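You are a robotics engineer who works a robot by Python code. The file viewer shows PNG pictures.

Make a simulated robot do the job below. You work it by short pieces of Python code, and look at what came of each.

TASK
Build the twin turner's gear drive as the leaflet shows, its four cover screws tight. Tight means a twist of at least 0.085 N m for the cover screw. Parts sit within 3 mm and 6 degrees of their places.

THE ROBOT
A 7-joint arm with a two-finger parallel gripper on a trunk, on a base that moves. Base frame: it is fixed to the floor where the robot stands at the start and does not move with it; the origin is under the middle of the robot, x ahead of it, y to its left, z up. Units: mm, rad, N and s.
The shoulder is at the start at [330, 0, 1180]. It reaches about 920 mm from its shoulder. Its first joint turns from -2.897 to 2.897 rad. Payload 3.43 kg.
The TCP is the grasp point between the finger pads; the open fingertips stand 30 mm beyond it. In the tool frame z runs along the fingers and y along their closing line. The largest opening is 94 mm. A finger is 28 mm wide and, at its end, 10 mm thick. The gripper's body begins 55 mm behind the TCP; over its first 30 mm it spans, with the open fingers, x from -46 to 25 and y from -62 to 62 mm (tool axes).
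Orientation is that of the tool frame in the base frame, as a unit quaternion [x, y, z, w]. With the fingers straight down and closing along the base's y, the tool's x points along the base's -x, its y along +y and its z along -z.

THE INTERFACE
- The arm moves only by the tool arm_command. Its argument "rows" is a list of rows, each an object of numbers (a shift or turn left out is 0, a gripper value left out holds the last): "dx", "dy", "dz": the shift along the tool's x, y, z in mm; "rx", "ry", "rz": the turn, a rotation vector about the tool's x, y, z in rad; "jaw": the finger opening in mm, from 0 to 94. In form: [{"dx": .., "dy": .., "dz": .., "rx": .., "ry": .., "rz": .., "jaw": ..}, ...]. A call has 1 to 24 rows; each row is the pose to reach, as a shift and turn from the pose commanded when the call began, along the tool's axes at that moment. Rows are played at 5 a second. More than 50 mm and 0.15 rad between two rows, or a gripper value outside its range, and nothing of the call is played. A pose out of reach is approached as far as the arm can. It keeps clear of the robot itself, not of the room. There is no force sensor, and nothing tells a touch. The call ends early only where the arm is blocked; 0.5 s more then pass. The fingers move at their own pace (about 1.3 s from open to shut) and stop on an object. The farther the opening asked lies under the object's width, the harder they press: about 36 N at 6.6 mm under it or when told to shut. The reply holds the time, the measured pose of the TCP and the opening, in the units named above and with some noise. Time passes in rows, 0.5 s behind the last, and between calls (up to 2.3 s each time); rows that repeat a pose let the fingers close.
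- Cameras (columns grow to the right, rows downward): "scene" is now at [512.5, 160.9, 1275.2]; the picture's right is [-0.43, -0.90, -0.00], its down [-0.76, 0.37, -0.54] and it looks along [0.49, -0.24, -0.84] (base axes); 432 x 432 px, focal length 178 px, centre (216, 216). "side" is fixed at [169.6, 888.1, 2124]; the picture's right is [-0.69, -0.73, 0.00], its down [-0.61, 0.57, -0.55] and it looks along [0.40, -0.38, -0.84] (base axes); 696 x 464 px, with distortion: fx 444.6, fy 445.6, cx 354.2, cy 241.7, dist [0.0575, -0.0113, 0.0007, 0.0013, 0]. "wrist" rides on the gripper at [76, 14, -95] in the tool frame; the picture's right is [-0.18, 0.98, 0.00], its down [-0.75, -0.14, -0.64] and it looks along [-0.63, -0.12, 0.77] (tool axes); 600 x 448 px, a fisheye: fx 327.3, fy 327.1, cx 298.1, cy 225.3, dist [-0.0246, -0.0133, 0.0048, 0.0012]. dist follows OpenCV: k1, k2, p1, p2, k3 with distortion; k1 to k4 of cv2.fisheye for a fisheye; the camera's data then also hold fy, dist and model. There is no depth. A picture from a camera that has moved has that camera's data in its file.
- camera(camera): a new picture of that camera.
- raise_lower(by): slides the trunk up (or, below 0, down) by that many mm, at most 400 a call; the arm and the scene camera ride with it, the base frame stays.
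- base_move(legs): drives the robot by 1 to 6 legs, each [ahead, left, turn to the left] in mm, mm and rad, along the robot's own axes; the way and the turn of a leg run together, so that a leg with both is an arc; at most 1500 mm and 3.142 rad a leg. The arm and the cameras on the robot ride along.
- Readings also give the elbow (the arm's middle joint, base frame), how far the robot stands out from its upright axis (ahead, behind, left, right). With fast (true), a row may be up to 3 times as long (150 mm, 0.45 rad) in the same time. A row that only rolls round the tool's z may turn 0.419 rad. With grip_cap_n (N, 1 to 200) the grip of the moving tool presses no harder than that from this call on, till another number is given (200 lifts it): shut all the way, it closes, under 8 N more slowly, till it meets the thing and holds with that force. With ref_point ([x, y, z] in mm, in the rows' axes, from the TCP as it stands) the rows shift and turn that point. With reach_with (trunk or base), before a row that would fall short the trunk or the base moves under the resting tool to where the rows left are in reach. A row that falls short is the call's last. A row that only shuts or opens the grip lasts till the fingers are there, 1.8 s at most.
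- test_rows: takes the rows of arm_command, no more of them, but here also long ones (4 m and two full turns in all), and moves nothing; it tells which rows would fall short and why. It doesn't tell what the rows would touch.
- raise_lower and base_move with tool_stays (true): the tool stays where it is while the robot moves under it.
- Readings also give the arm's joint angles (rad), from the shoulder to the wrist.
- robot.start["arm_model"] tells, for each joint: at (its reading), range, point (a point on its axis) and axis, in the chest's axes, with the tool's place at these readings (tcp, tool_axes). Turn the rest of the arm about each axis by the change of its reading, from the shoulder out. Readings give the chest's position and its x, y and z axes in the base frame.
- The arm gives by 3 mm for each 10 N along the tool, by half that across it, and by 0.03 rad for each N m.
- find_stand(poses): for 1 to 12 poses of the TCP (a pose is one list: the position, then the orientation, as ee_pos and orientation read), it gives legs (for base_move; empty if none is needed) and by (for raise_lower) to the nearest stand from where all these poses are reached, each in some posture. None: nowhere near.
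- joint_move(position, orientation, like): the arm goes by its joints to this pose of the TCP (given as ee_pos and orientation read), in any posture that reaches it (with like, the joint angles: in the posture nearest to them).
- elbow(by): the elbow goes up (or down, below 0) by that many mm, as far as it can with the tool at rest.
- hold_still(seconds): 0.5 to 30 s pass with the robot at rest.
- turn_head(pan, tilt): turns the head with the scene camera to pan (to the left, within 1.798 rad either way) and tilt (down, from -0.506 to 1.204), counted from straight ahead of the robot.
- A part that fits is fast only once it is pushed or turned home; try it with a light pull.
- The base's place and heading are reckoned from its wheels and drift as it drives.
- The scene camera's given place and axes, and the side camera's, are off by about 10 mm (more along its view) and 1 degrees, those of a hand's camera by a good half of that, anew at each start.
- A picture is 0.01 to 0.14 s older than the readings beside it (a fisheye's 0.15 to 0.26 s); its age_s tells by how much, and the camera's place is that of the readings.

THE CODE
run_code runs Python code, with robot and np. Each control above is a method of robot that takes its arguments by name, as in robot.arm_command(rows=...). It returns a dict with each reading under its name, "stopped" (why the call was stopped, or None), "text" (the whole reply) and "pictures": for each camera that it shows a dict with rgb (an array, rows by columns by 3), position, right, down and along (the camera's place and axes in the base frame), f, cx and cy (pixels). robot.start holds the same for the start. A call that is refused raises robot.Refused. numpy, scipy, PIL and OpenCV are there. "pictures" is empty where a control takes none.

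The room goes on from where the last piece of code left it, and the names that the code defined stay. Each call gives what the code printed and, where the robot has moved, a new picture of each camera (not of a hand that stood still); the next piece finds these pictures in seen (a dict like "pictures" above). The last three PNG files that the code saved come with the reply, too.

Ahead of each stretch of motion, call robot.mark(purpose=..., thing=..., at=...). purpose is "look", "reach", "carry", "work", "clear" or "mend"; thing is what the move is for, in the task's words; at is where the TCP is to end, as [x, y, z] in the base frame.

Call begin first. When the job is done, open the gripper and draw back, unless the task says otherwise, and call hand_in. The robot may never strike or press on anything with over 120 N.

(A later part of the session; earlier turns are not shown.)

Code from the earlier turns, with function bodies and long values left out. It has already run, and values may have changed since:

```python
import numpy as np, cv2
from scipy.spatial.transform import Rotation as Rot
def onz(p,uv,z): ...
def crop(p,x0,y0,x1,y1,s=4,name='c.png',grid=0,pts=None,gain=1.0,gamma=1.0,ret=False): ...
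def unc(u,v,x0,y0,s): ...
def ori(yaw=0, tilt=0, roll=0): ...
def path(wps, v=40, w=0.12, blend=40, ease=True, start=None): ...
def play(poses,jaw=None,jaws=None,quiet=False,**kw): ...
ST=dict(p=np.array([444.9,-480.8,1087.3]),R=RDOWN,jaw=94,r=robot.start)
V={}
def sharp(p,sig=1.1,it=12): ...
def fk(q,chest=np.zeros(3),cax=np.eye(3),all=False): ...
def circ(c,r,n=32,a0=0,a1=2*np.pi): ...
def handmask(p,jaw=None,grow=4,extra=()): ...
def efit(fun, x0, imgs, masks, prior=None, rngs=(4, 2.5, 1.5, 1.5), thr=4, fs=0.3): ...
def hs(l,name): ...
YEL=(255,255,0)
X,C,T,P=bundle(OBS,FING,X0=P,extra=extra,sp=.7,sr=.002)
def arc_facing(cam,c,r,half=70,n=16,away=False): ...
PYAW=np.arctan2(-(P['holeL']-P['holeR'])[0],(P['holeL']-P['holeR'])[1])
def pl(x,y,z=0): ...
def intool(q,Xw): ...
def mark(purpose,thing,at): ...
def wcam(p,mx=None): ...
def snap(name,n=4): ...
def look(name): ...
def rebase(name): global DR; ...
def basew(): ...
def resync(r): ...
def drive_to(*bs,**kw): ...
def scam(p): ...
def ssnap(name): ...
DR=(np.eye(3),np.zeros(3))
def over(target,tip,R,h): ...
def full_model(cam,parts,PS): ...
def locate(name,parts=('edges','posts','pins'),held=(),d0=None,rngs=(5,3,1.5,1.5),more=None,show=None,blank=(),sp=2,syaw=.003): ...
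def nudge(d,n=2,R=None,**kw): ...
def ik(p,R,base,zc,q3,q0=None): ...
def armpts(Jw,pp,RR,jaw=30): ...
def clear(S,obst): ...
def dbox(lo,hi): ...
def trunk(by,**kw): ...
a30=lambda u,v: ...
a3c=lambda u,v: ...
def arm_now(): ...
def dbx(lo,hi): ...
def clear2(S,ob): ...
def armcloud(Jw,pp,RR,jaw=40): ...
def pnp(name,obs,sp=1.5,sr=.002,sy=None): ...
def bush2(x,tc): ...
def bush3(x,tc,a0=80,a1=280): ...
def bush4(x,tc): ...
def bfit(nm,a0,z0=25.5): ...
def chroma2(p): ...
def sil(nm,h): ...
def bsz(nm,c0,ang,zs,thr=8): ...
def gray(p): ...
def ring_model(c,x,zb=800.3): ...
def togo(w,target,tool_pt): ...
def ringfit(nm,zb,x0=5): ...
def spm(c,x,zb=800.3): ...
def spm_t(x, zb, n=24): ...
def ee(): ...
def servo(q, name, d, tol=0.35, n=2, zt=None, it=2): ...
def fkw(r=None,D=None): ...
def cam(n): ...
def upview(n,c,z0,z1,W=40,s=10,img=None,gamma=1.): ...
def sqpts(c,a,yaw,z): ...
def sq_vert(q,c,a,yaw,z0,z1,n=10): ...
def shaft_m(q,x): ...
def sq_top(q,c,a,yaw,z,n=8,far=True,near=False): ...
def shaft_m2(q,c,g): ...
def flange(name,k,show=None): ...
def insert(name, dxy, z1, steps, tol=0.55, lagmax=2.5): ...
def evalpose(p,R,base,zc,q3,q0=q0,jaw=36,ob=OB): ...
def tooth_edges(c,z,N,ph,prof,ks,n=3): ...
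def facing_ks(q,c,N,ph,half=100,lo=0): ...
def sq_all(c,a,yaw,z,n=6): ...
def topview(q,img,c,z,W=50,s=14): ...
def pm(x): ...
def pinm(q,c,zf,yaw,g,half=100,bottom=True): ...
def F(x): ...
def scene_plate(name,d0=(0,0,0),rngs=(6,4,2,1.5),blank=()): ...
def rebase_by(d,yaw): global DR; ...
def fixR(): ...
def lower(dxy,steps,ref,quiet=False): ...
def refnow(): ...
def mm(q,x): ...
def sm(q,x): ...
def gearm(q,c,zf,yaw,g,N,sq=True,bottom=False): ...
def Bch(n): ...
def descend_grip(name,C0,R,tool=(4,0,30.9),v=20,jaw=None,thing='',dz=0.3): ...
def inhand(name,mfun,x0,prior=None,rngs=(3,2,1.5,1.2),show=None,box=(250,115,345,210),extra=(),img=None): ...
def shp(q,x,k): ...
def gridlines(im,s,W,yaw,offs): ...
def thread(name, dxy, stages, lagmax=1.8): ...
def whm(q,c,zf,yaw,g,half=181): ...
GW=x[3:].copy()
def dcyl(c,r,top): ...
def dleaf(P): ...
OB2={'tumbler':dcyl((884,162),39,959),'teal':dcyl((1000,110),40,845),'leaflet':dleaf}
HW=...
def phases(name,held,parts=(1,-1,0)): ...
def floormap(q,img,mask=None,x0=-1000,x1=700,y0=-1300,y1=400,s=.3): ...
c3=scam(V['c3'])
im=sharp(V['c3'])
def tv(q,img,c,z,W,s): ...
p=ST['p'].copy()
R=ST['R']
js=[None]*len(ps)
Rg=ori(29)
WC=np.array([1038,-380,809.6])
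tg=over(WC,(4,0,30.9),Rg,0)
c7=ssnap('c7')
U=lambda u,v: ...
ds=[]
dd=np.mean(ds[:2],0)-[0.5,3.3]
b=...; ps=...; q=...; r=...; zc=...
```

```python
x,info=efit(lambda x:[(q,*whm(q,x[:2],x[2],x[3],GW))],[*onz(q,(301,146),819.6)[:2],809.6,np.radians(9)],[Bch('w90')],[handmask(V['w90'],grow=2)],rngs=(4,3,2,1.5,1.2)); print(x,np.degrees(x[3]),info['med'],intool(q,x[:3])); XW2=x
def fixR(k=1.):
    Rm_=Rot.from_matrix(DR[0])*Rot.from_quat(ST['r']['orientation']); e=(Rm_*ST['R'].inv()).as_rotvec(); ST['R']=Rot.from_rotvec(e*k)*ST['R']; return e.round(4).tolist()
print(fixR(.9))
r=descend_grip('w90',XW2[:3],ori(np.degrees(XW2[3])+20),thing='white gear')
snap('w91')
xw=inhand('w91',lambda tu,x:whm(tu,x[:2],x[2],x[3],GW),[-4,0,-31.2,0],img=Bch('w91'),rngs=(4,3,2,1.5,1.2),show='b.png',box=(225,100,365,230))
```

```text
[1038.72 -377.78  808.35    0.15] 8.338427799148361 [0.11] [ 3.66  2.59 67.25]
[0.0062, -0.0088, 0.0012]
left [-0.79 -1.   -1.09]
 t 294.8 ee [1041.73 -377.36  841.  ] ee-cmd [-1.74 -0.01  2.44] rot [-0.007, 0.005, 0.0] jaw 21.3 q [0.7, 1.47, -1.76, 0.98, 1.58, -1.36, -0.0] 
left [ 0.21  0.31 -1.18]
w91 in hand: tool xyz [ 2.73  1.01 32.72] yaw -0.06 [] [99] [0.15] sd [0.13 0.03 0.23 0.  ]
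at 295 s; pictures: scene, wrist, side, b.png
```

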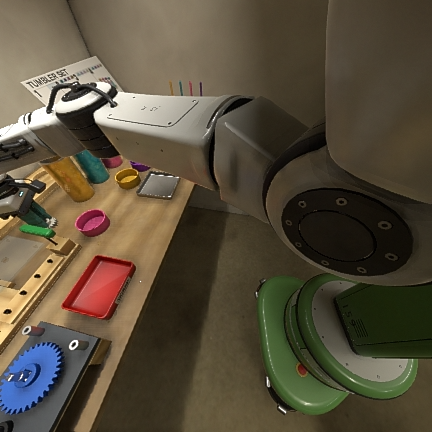

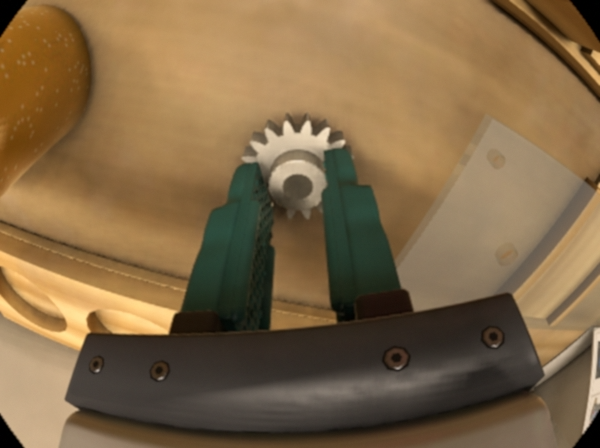

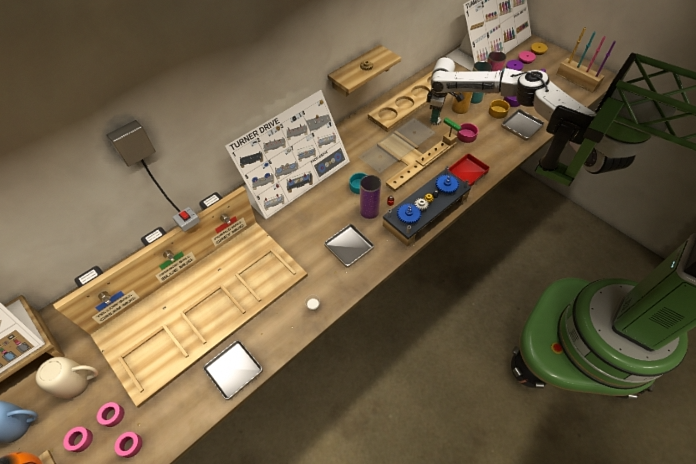

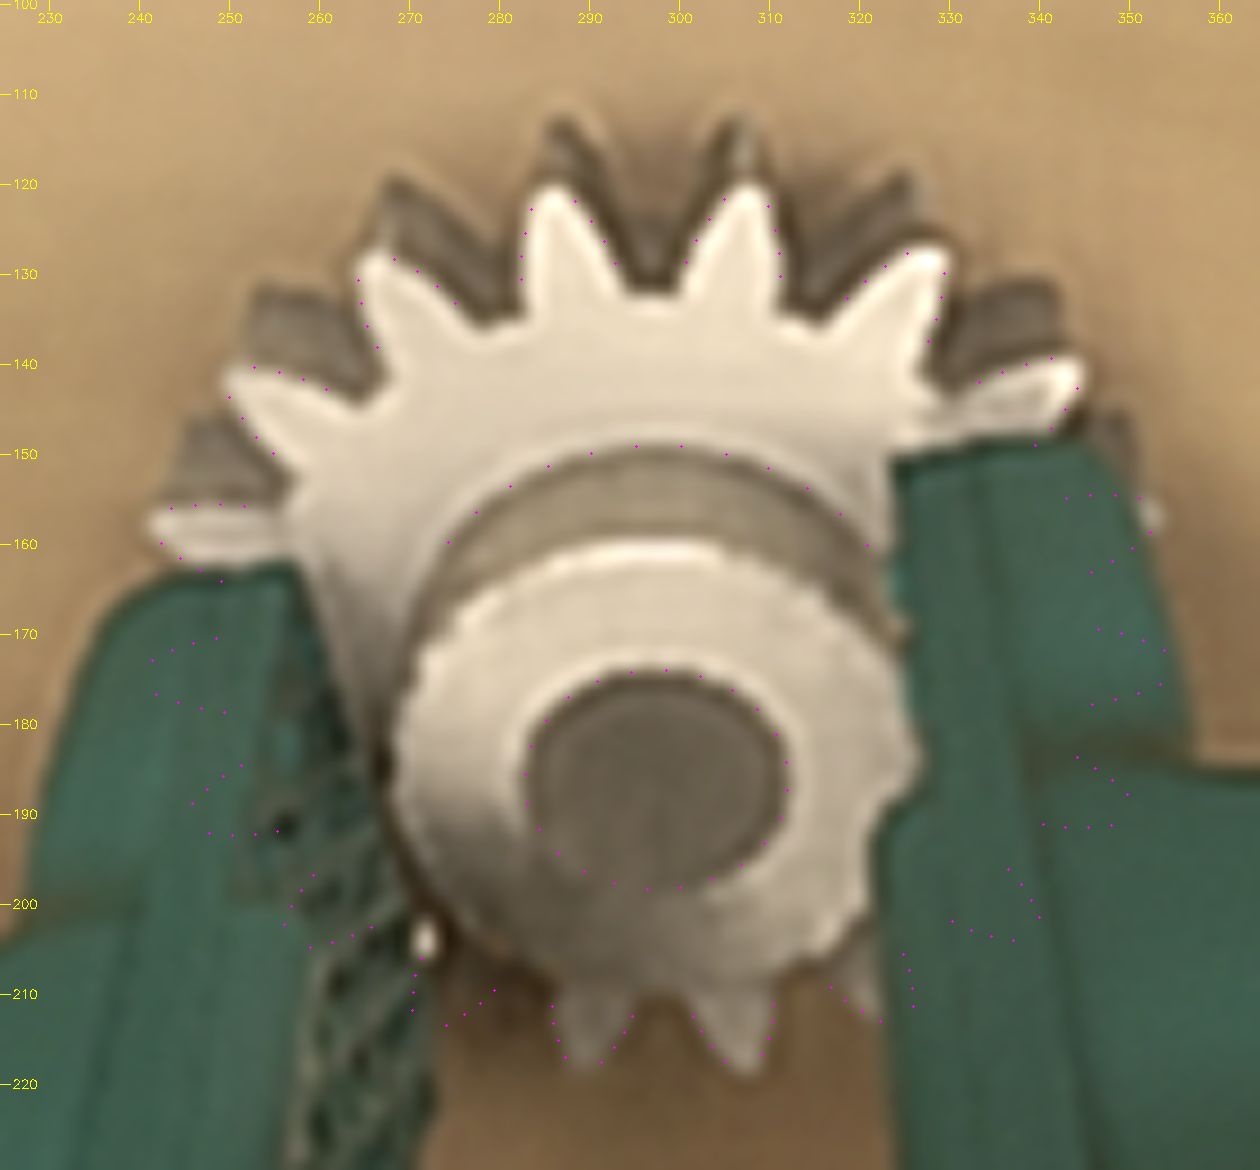

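```python
def fkR(r=None,D=None):
    r=r or ST['r']; D=D or DR; return Rot.from_matrix(D[0]@fk(np.array(r['joint angles']),np.array(r['chest position']),np.array(r['chest axes']))[1])
def tilt(Rm_): z=Rm_.apply([0,0,1]); return np.round([z[1],-z[0]],4).tolist()
for n in ['w62','w64','w67','w68','w73','w74','w75','w76','w77','w78','w79','w80','w82','w83','w84','w85','w86','w87','w88','w89','w90','w91']:
    r_=V[n]['r']; D=V[n]['DR']
    print(n,'fk',tilt(fkR(r_,D)),'read',tilt(Rot.from_matrix(D[0])*Rot.from_quat(r_['orientation'])),'cam',tilt(Rot.from_matrix(wcam(V[n])['tR'])),'vis',tilt(Rot.from_matrix(C[n]['tR'])) if n in C else '')
```

```text
w62 fk [0.0002, 0.0007] read [0.0001, 0.002] cam [0.001, 0.0021] vis [-0.001, -0.0016]
w64 fk [0.0002, 0.0001] read [-0.0001, -0.002] cam [-0.0003, -0.0011] vis [-0.0013, -0.0035]
w67 fk [-0.001, 0.0032] read [0.0001, 0.002] cam [-0.0004, 0.0012] vis [-0.0017, 0.0002]
w68 fk [-0.0008, 0.0058] read [-0.0018, 0.006] cam [-0.0004, 0.0068] vis [-0.0015, 0.0035]
w73 fk [-0.0001, -0.0005] read [-0.0001, -0.002] cam [0.0008, -0.0025] vis [-0.0016, -0.0036]
w74 fk [0.0018, -0.0017] read [-0.0001, -0.002] cam [0.0002, -0.0009] vis [-0.0019, -0.003]
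w75 fk [-0.0004, -0.0013] read [0.0, -0.0] cam [-0.0003, -0.0018] vis [-0.0019, -0.0024]
w76 fk [-0.0, -0.0019] read [0.0, -0.0] cam [0.0009, -0.0008] vis 
w77 fk [0.0006, -0.0015] read [0.0, -0.0] cam [-0.0006, 0.0002] vis 
w78 fk [0.0041, -0.0011] read [0.0039, -0.0041] cam [0.0017, -0.0027] vis [-0.0025, 0.0002]
w79 fk [0.0026, -0.0012] read [0.0019, -0.0021] cam [0.0011, -0.0015] vis [0.0035, -0.0027]
w80 fk [0.0012, -0.0044] read [-0.0014, -0.0025] cam [0.0018, -0.0048] vis 
w82 fk [-0.0046, -0.0009] read [-0.0041, -0.0019] cam [-0.0035, -0.002] vis [-0.0073, -0.0061]
w83 fk [-0.0064, -0.0035] read [-0.0041, -0.0039] cam [-0.005, -0.0039] vis [-0.0059, -0.0069]
w84 fk [-0.001, -0.0035] read [0.0007, -0.0044] cam [-0.0007, -0.0062] vis 
w85 fk [-0.0009, -0.0038] read [0.0007, -0.0044] cam [-0.0008, -0.0023] vis 
w86 fk [-0.0045, -0.0021] read [-0.0041, -0.0039] cam [-0.0033, -0.0028] vis [-0.0061, -0.004]
w87 fk [-0.0057, -0.0017] read [-0.0061, -0.0018] cam [-0.0055, -0.0019] vis [-0.0064, -0.0043]
w88 fk [-0.0024, -0.0061] read [-0.0023, -0.0079] cam [-0.0022, -0.0068] vis [-0.0068, -0.0107]
w89 fk [0.0039, -0.0057] read [0.0019, -0.0041] cam [0.003, -0.0063] vis 
w90 fk [0.0041, -0.0082] read [0.0062, -0.0088] cam [0.0043, -0.009] vis 
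w91 fk [-0.004, 0.0034] read [-0.0072, 0.0045] cam [-0.007, 0.0056] vis
at 295 s; pictures: none, as the robot has not moved
```

```python
ST['R']=Rot.from_rotvec([-.007,.0042,0])*ST['R']
GT=(3.2,0,42.3); Rm=ori(np.degrees(PYAW)); off=fkw()-ST['p']; t=over(pl(.2,-37.5,30),GT,Rm,7)-off; p=ST['p'].copy()
mark('carry','white gear',over(pl(0,-37.5,10),GT,Rm,0))
wps=[(p+[0,0,100],ori(28)),((965,-270,1000),ori(18)),((800,-60,990),ori(3)),(t+[0,0,38],Rm),(t,Rm)]
ps=path(wps,blend=35,w=.14); cl=[]
for pp_,RR_ in ps:
    o=ik(pp_,RR_,b,zc,-1.8,[.8,1.6,-1.8,1.6,1.6,-1.3,.5]); S=armcloud(*o[2:],24); S['gear']=pp_+circ((0,0,-42),29)[0]; cl.append(clear2(S,OB2))
cm={k:min(c[k] for c in cl) for k in ('ytumb','key','tumbler')}; print(cm)
if min(v[0] for v in cm.values())>20:
    r=play(ps)
    look('w92')
    q=locate('w92',('edges','posts'),held=HW,sp=10,syaw=.02,rngs=(8,5,3,1.5,1.5),show='a.png')
    print('pin top in tool',intool(q,pl(0.2,-37.5,30)),np.degrees(Rot.from_matrix(q['tR']@Rm.as_matrix().T).as_rotvec()),fkw()-q['tp'])
    xw2=inhand('w92',lambda tu,x:whm(tu,x[:2],x[2],x[3],GW),[-3,0,-32.3,0],rngs=(3,2,1.5,1.2),show='b.png',box=(225,100,365,230))
```

```text
{'ytumb': (56, 'body'), 'key': (12, 'gear'), 'tumbler': (134, 'body')}
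at 295 s; pictures: none, as the robot has not moved
```

```python
wps=[(p+[0,0,125],ori(28)),((975,-270,1008),ori(18)),((800,-60,995),ori(3)),(t+[0,0,38],Rm),(t,Rm)]
ps=path(wps,blend=35,w=.14); cl=[]
for pp_,RR_ in ps:
    o=ik(pp_,RR_,b,zc,-1.8,[.8,1.6,-1.8,1.6,1.6,-1.3,.5]); S=armcloud(*o[2:],24); S['gear']=pp_+circ((0,0,-42),29)[0]; cl.append(clear2(S,OB2))
cm={k:min(c[k] for c in cl) for k in ('ytumb','key','tumbler')}; print(cm)
if min(v[0] for v in cm.values())>20:
    r=play(ps)
    look('w92')
    q=locate('w92',('edges','posts'),held=HW,sp=10,syaw=.02,rngs=(8,5,3,1.5,1.5),show='a.png')
    print('pin top in tool',intool(q,pl(0.2,-37.5,30)),np.degrees(Rot.from_matrix(q['tR']@Rm.as_matrix().T).as_rotvec()),fkw()-q['tp'])
    xw2=inhand('w92',lambda tu,x:whm(tu,x[:2],x[2],x[3],GW),[-3,0,-32.3,0],rngs=(3,2,1.5,1.2),show='b.png',box=(225,100,365,230))
```

```text
{'ytumb': (56, 'body'), 'key': (27, 'gear'), 'tumbler': (134, 'body')}
 t 299.0 ee [742.59 -25.24 942.2 ] ee-cmd [-0.47  0.75  4.57] rot [0.004, -0.002, -0.002] jaw 21.2 q [0.49, 1.79, -1.76, 2.17, 1.65, -1.29, 1.86] 
 t 299.5 ee [742.69 -25.35 942.3 ] ee-cmd [-0.38  0.65  4.67] rot [0.004, -0.002, -0.002] jaw 21.2 q [0.49, 1.79, -1.76, 2.17, 1.65, -1.29, 1.86] 
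w92 located: shift [ 0.14 -1.05  0.27] [0.0001, -0.0025, -0.0042] n [196] med [0.25] sd [0.17 0.24 0.11] tool-cmd [-0.56 -0.85  4.76]
pin top in tool [ 4.11  1.27 50.69] [ 0.26 -0.15 -0.35] [-0.97  1.16 -0.82]
w92 in hand: tool xyz [ 2.26 -0.16 33.18] yaw 1.42 [] [83] [0.26] sd [0.17 0.06 0.31 0.  ]
at 299 s; pictures: scene, wrist, side, a.png, b.png
```

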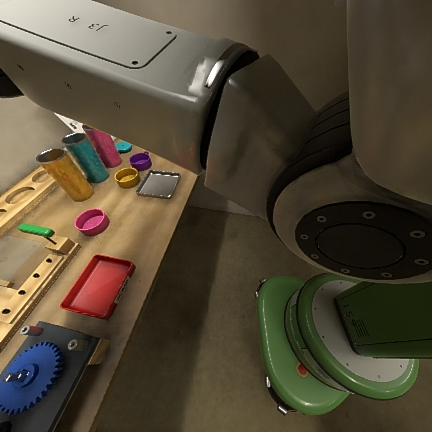

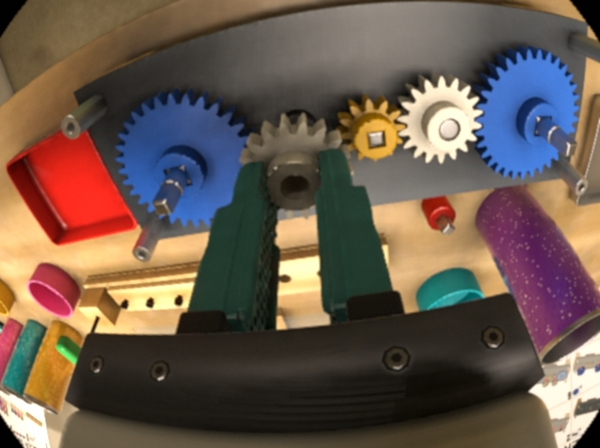

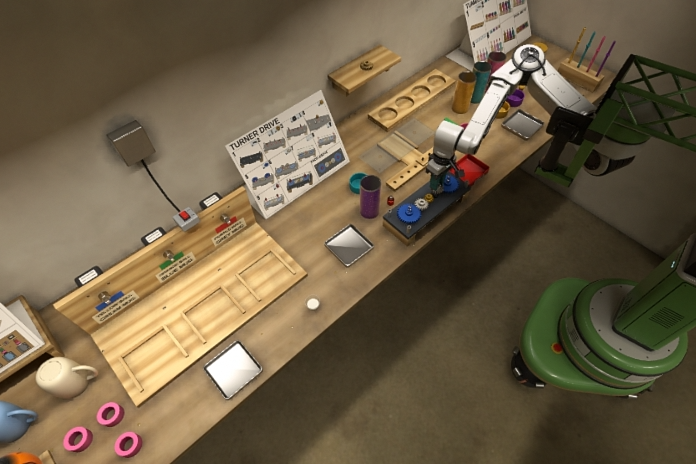

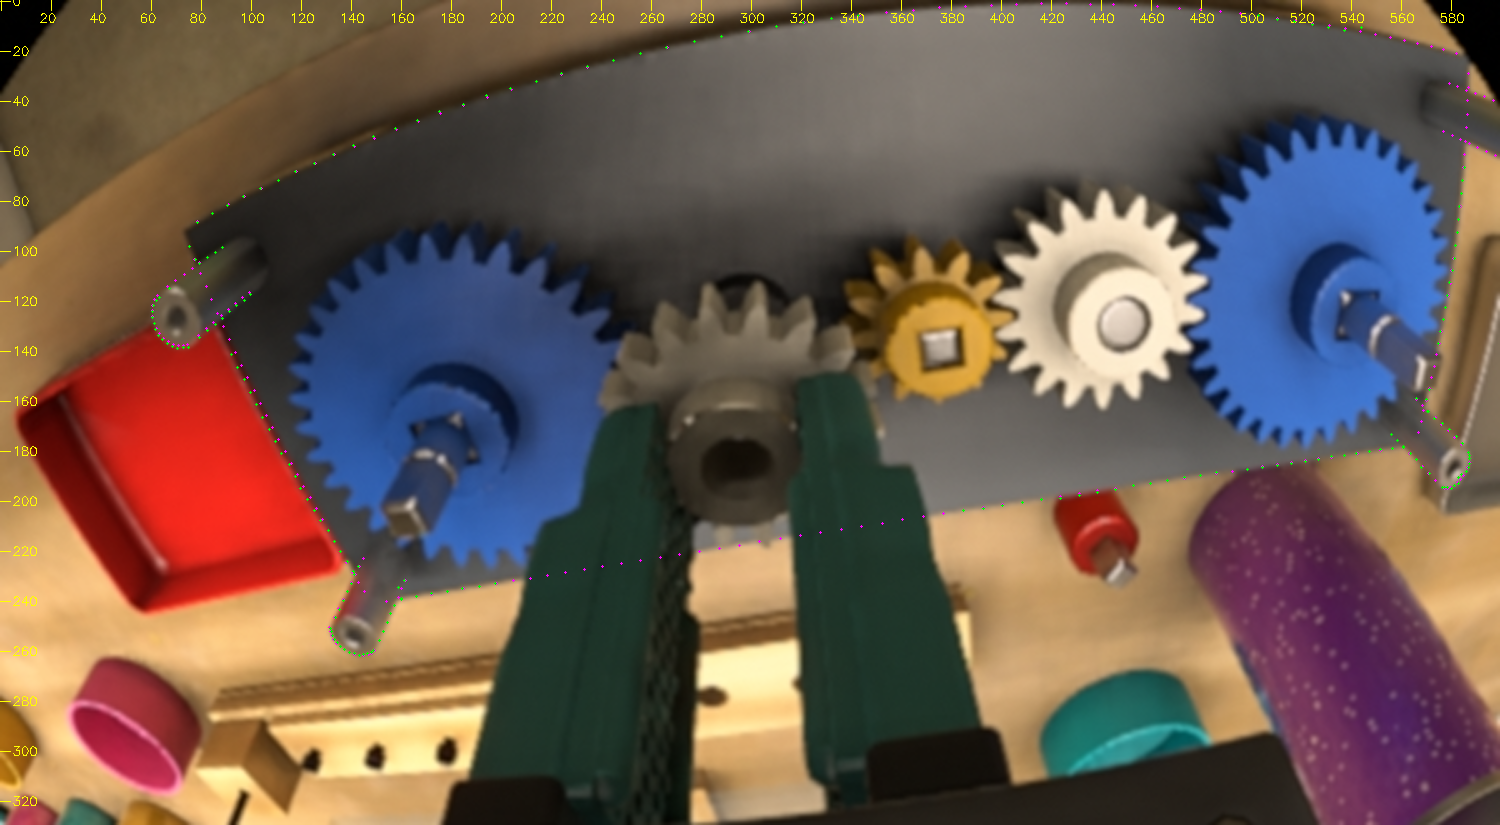

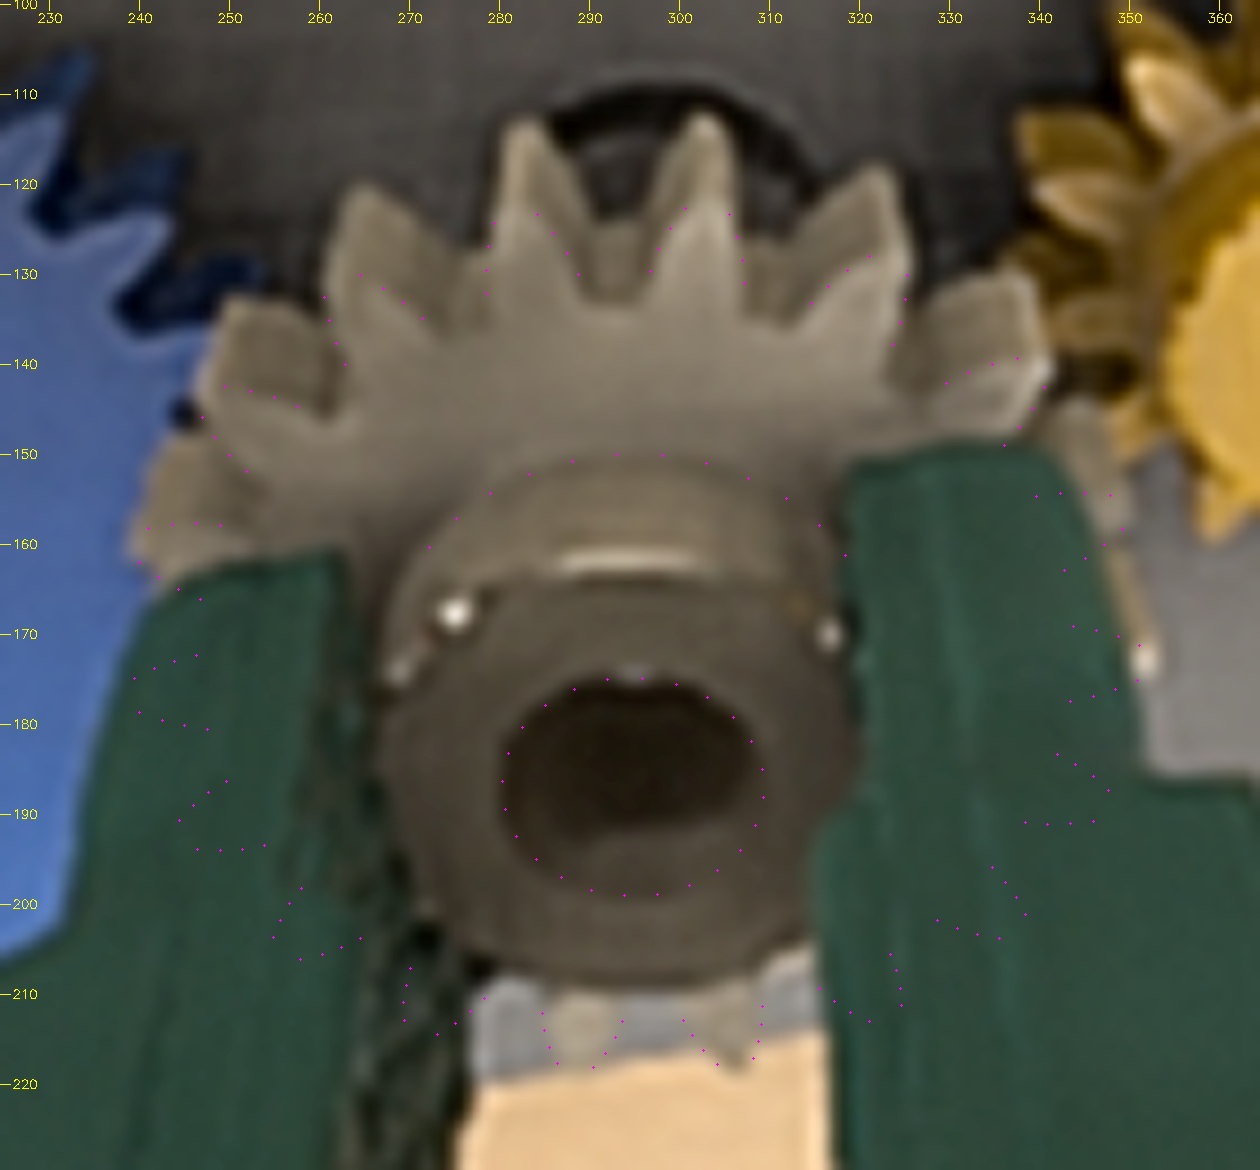

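```python
ph=phases('w92',HW,(-1,0))
rebase('w92'); q=C['w92']; GT=(2.5,-.15,42.7); Rm=ori(np.degrees(PYAW)-1.3)
tp=over(pl(.2,-37.5,30),GT,Rm,2.2); d=tp-q['tp']; print(d); p=ST['p'].copy()
play([(p+[d[0]*.8,d[1]*.8,-1.5],Rm),(p+[d[0],d[1],d[2]*.6],Rm),(p+d,Rm)],quiet=True)
look('w93'); q=locate('w93',('edges','posts'),held=HW,sp=4)
print('pin top in tool',intool(q,pl(0.2,-37.5,30)),np.degrees(Rot.from_matrix(q['tR']@Rm.as_matrix().T).as_rotvec()),fkw()-q['tp'])
ph=phases('w93',HW,(-1,0))
x,info=efit(lambda x:[(q,*arc_facing(q,(x[0],x[1],861.7),10.7,40,14))],pl(0,-37.5)[:2],[V['w93']['f32']],[None],rngs=(2,1.5)); print('spacer',x-pl(0,-37.5)[:2],info['n'],info['med'])
```

```text
-1 offset [ 0.39 -0.53  0.36] phase -0.12 [168] [0.08]
0 offset [ 0.14 -0.01  0.13] phase 1.4 [92] [0.12]
rebased by -0.0042 base in world [  45.67 -352.58    0.19]
[-1.44  1.65 -5.79]
 t 301.0 ee [739.99 -25.05 936.  ] ee-cmd [-1.77  0.35  4.16] rot [0.006, -0.002, 0.0] jaw 21.2 q [0.48, 1.79, -1.78, 2.17, 1.64, -1.27, 1.89] 
w93 located: shift [0.03 0.46 0.88] [-0.0018, -0.0028, -0.0004] n [203] med [0.21] sd [0.16 0.23 0.11] tool-cmd [-1.38  0.58  4.79]
pin top in tool [ 2.03 -0.68 44.92] [ 0.21 -0.3  -0.05] [-0.25 -0.58  0.56]
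-1 offset [ 0.27 -0.6   0.33] phase -0.18 [157] [0.09]
0 offset [ 0.05 -0.03 -0.05] phase 1.27 [85] [0.22]
spacer [-0.56 -1.56] [7] [0.25]
at 301 s; pictures: scene, wrist, side
```

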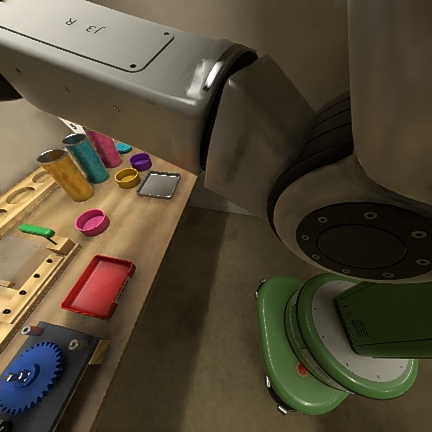

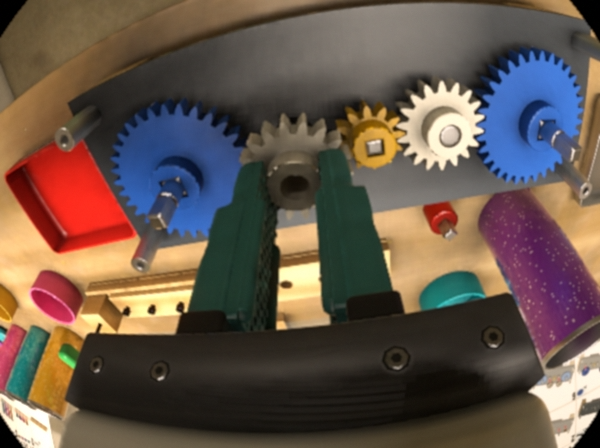

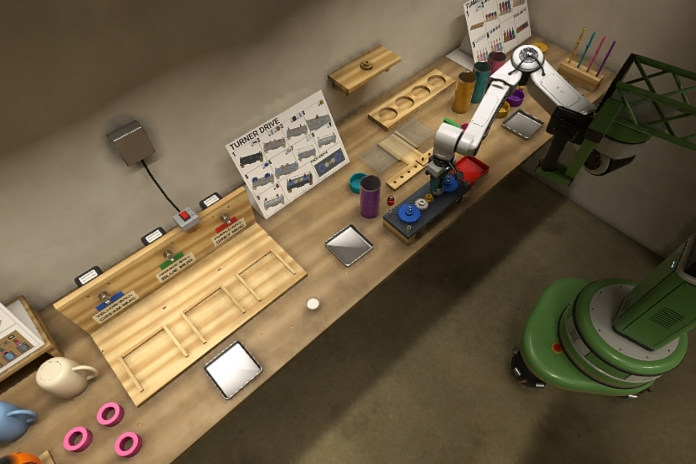

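```python
ok=thread('w93',[.45,-.75],[(.7,2,3.5,5,7),(9.5,12,14,16.5),(20,23.5,26,27.5)])
snap('w94'); q=locate('w94',('edges','posts'),held=HW,sp=4); print('seat in tool',intool(q,pl(0.2,-37.5,10)))
crop(sharp(V['w94']),160,60,460,250,5,'a.png',gamma=.8)
```

```text
stage 0 down 4.1 side err [-0.23  0.69] lag 2.9 jaw 21.2
w94 located: shift [0.99 0.51 1.14] [-0.0012, -0.0045, 0.0002] n [192] med [0.23] sd [0.16 0.23 0.1 ] tool-cmd [-1.11  0.    8.07]
seat in tool [ 2.77  0.51 61.2 ]
at 302 s; pictures: scene, wrist, side, a.png
```

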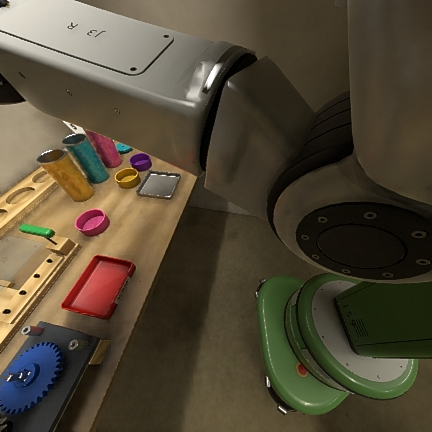

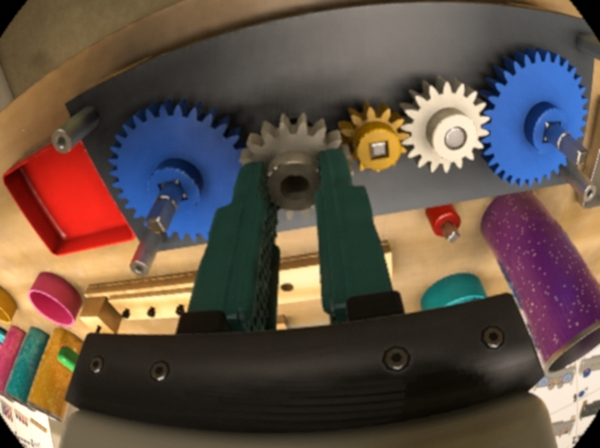

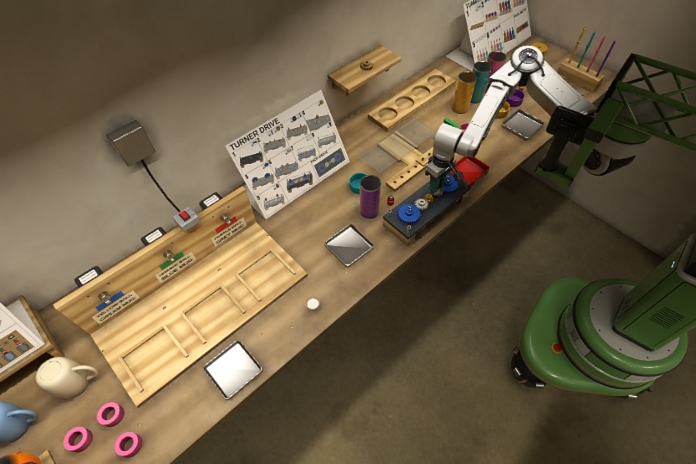

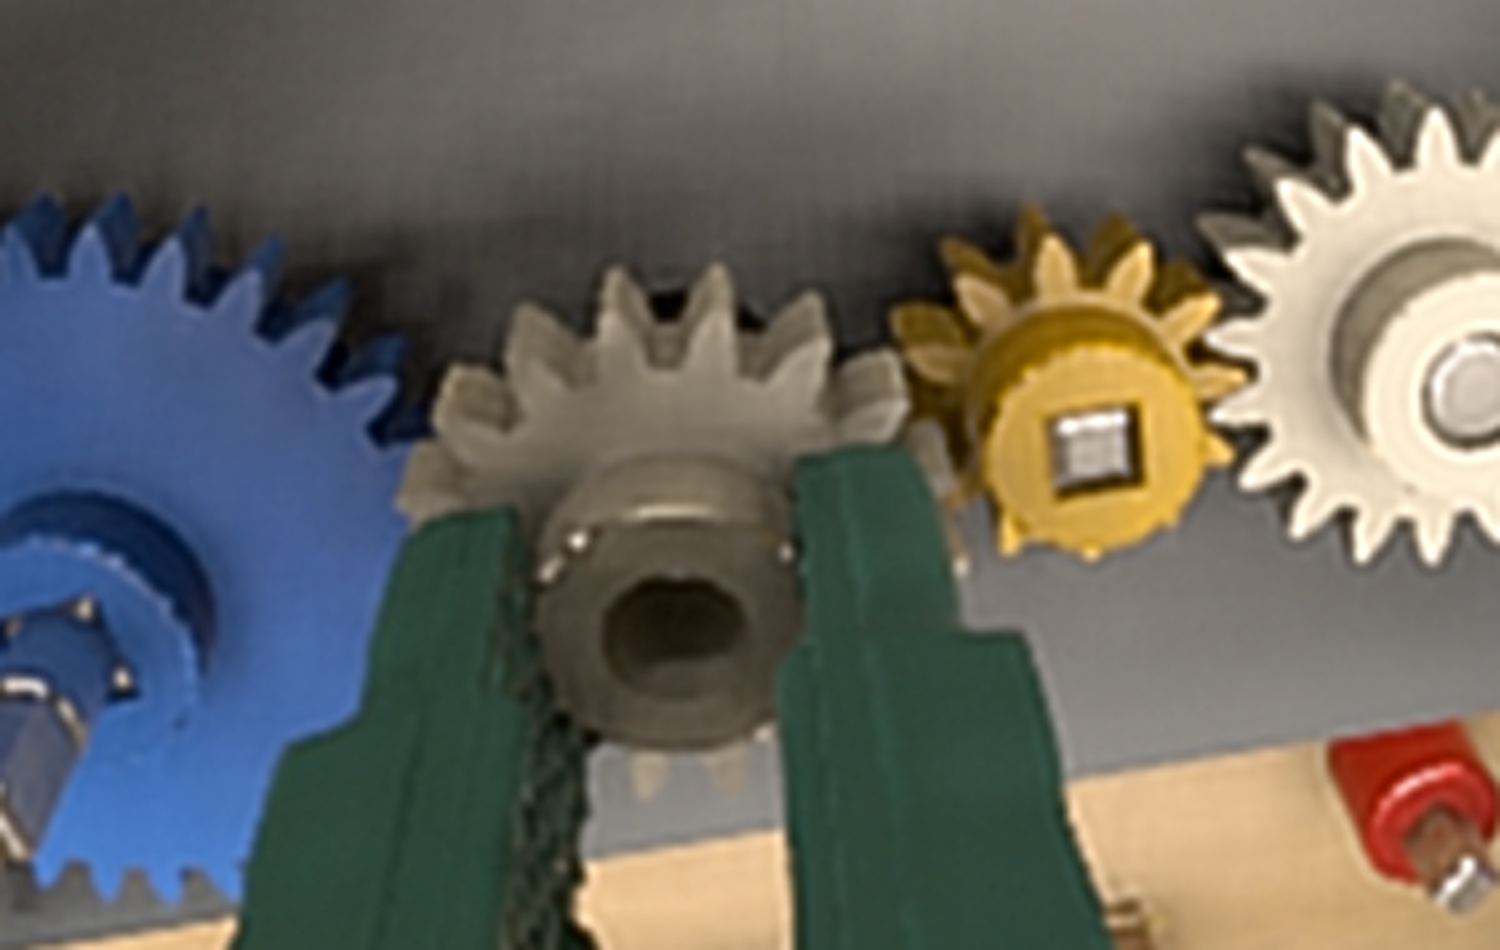

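```python
ref=(fkw(V['w93']['r']),fkw(V['w93']['r'])[2]-V['w93']['cp'][2])
p=ST['p'].copy(); R=ST['R']
play([(p+[0,.3,1.2],R),(p+[0,.75,1.0],R),(p+[0,.75,0],R),(p+[0,.75,-1],R)],quiet=True)
f=fkw(); lag=(f-ST['p'])[2]-ref[1]; print(f-ref[0],lag)
if lag<1.6:
    lag=lower([0,0],(2,4.5,6.5,9),ref)
    if lag<1.9: lag=lower([0,0],(4,7.5,10,11.5),ref)
snap('w95'); q=locate('w95',('edges','posts'),held=HW,sp=4); print('seat in tool',intool(q,pl(0.2,-37.5,10)))
crop(sharp(V['w95']),160,60,460,250,5,'a.png',gamma=.8)
```

```text
[ 0.91 -0.8  -7.38] 0.6225011117078338
moved [  1.05  -0.84 -15.84] lag 1.16 jaw 21.2
moved [  0.59  -0.64 -22.86] lag 5.64 jaw 21.2
w95 located: shift [0.77 0.42 0.93] [-0.0012, -0.0039, -0.0009] n [165] med [0.23] sd [0.14 0.22 0.14] tool-cmd [-1.53  0.63 10.83]
seat in tool [ 2.32 -0.6  42.46]
at 305 s; pictures: scene, wrist, side, a.png
```

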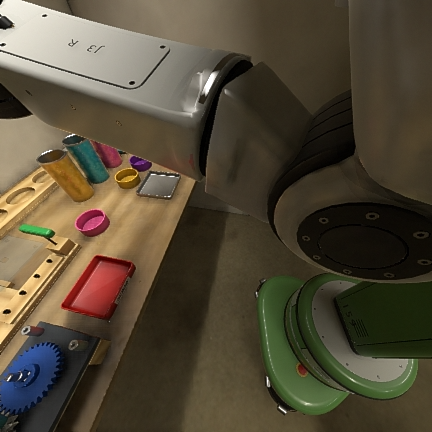

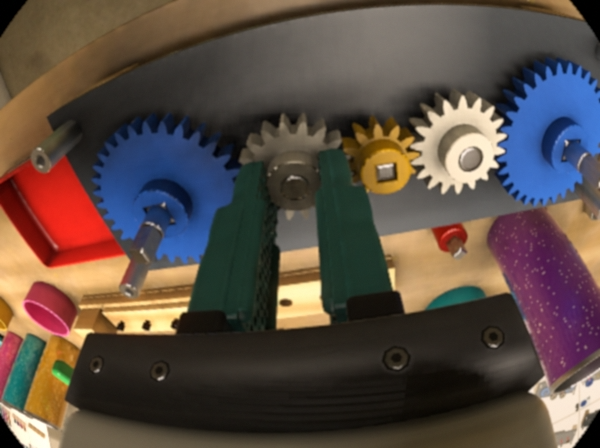

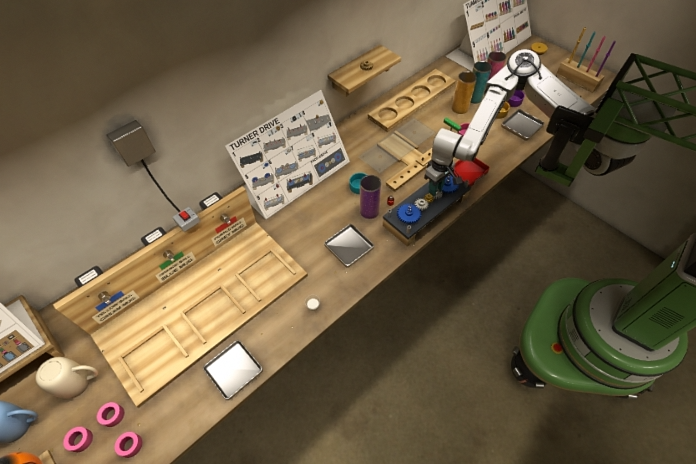

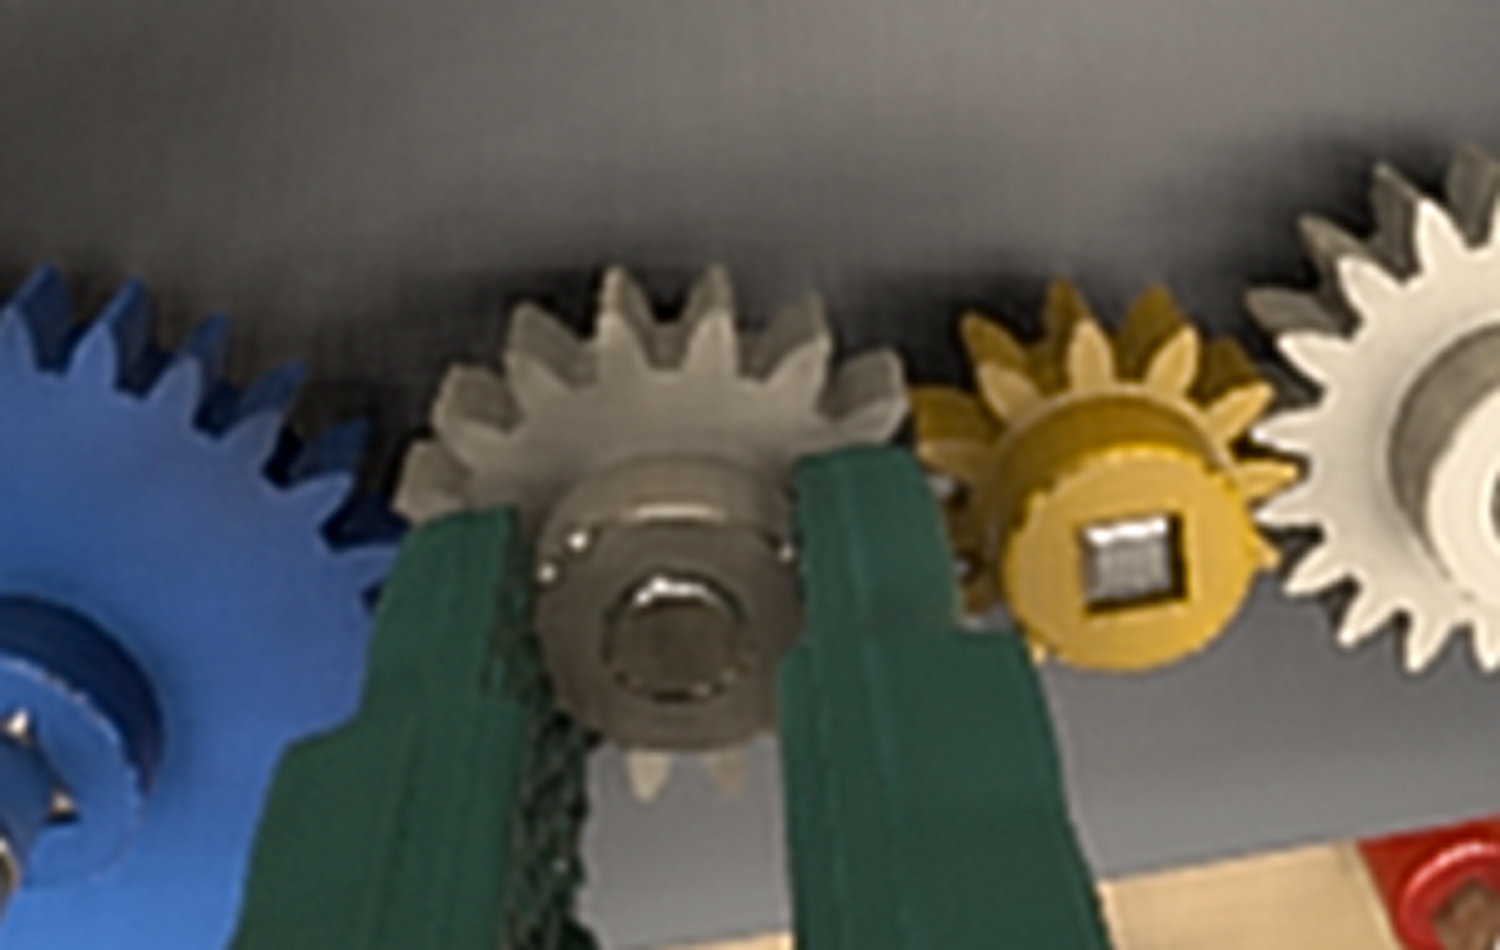

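```python
hs([crop(sharp(V['w59']),60,170,470,340,4,ret=True,grid=20)],'a.png')
hs([crop(sharp(V['w90']),380,60,600,320,4,ret=True,grid=20),crop(sharp(V['w91']),380,60,600,320,4,ret=True,grid=20)],'b.png')
hs([crop(sharp(V['c5']),55,150,150,220,9,ret=True,grid=20),crop(sharp(V['s5']),350,110,450,185,8,ret=True,grid=20)],'c.png')
```

```text
at 305 s; pictures: a.png, b.png, c.png
```

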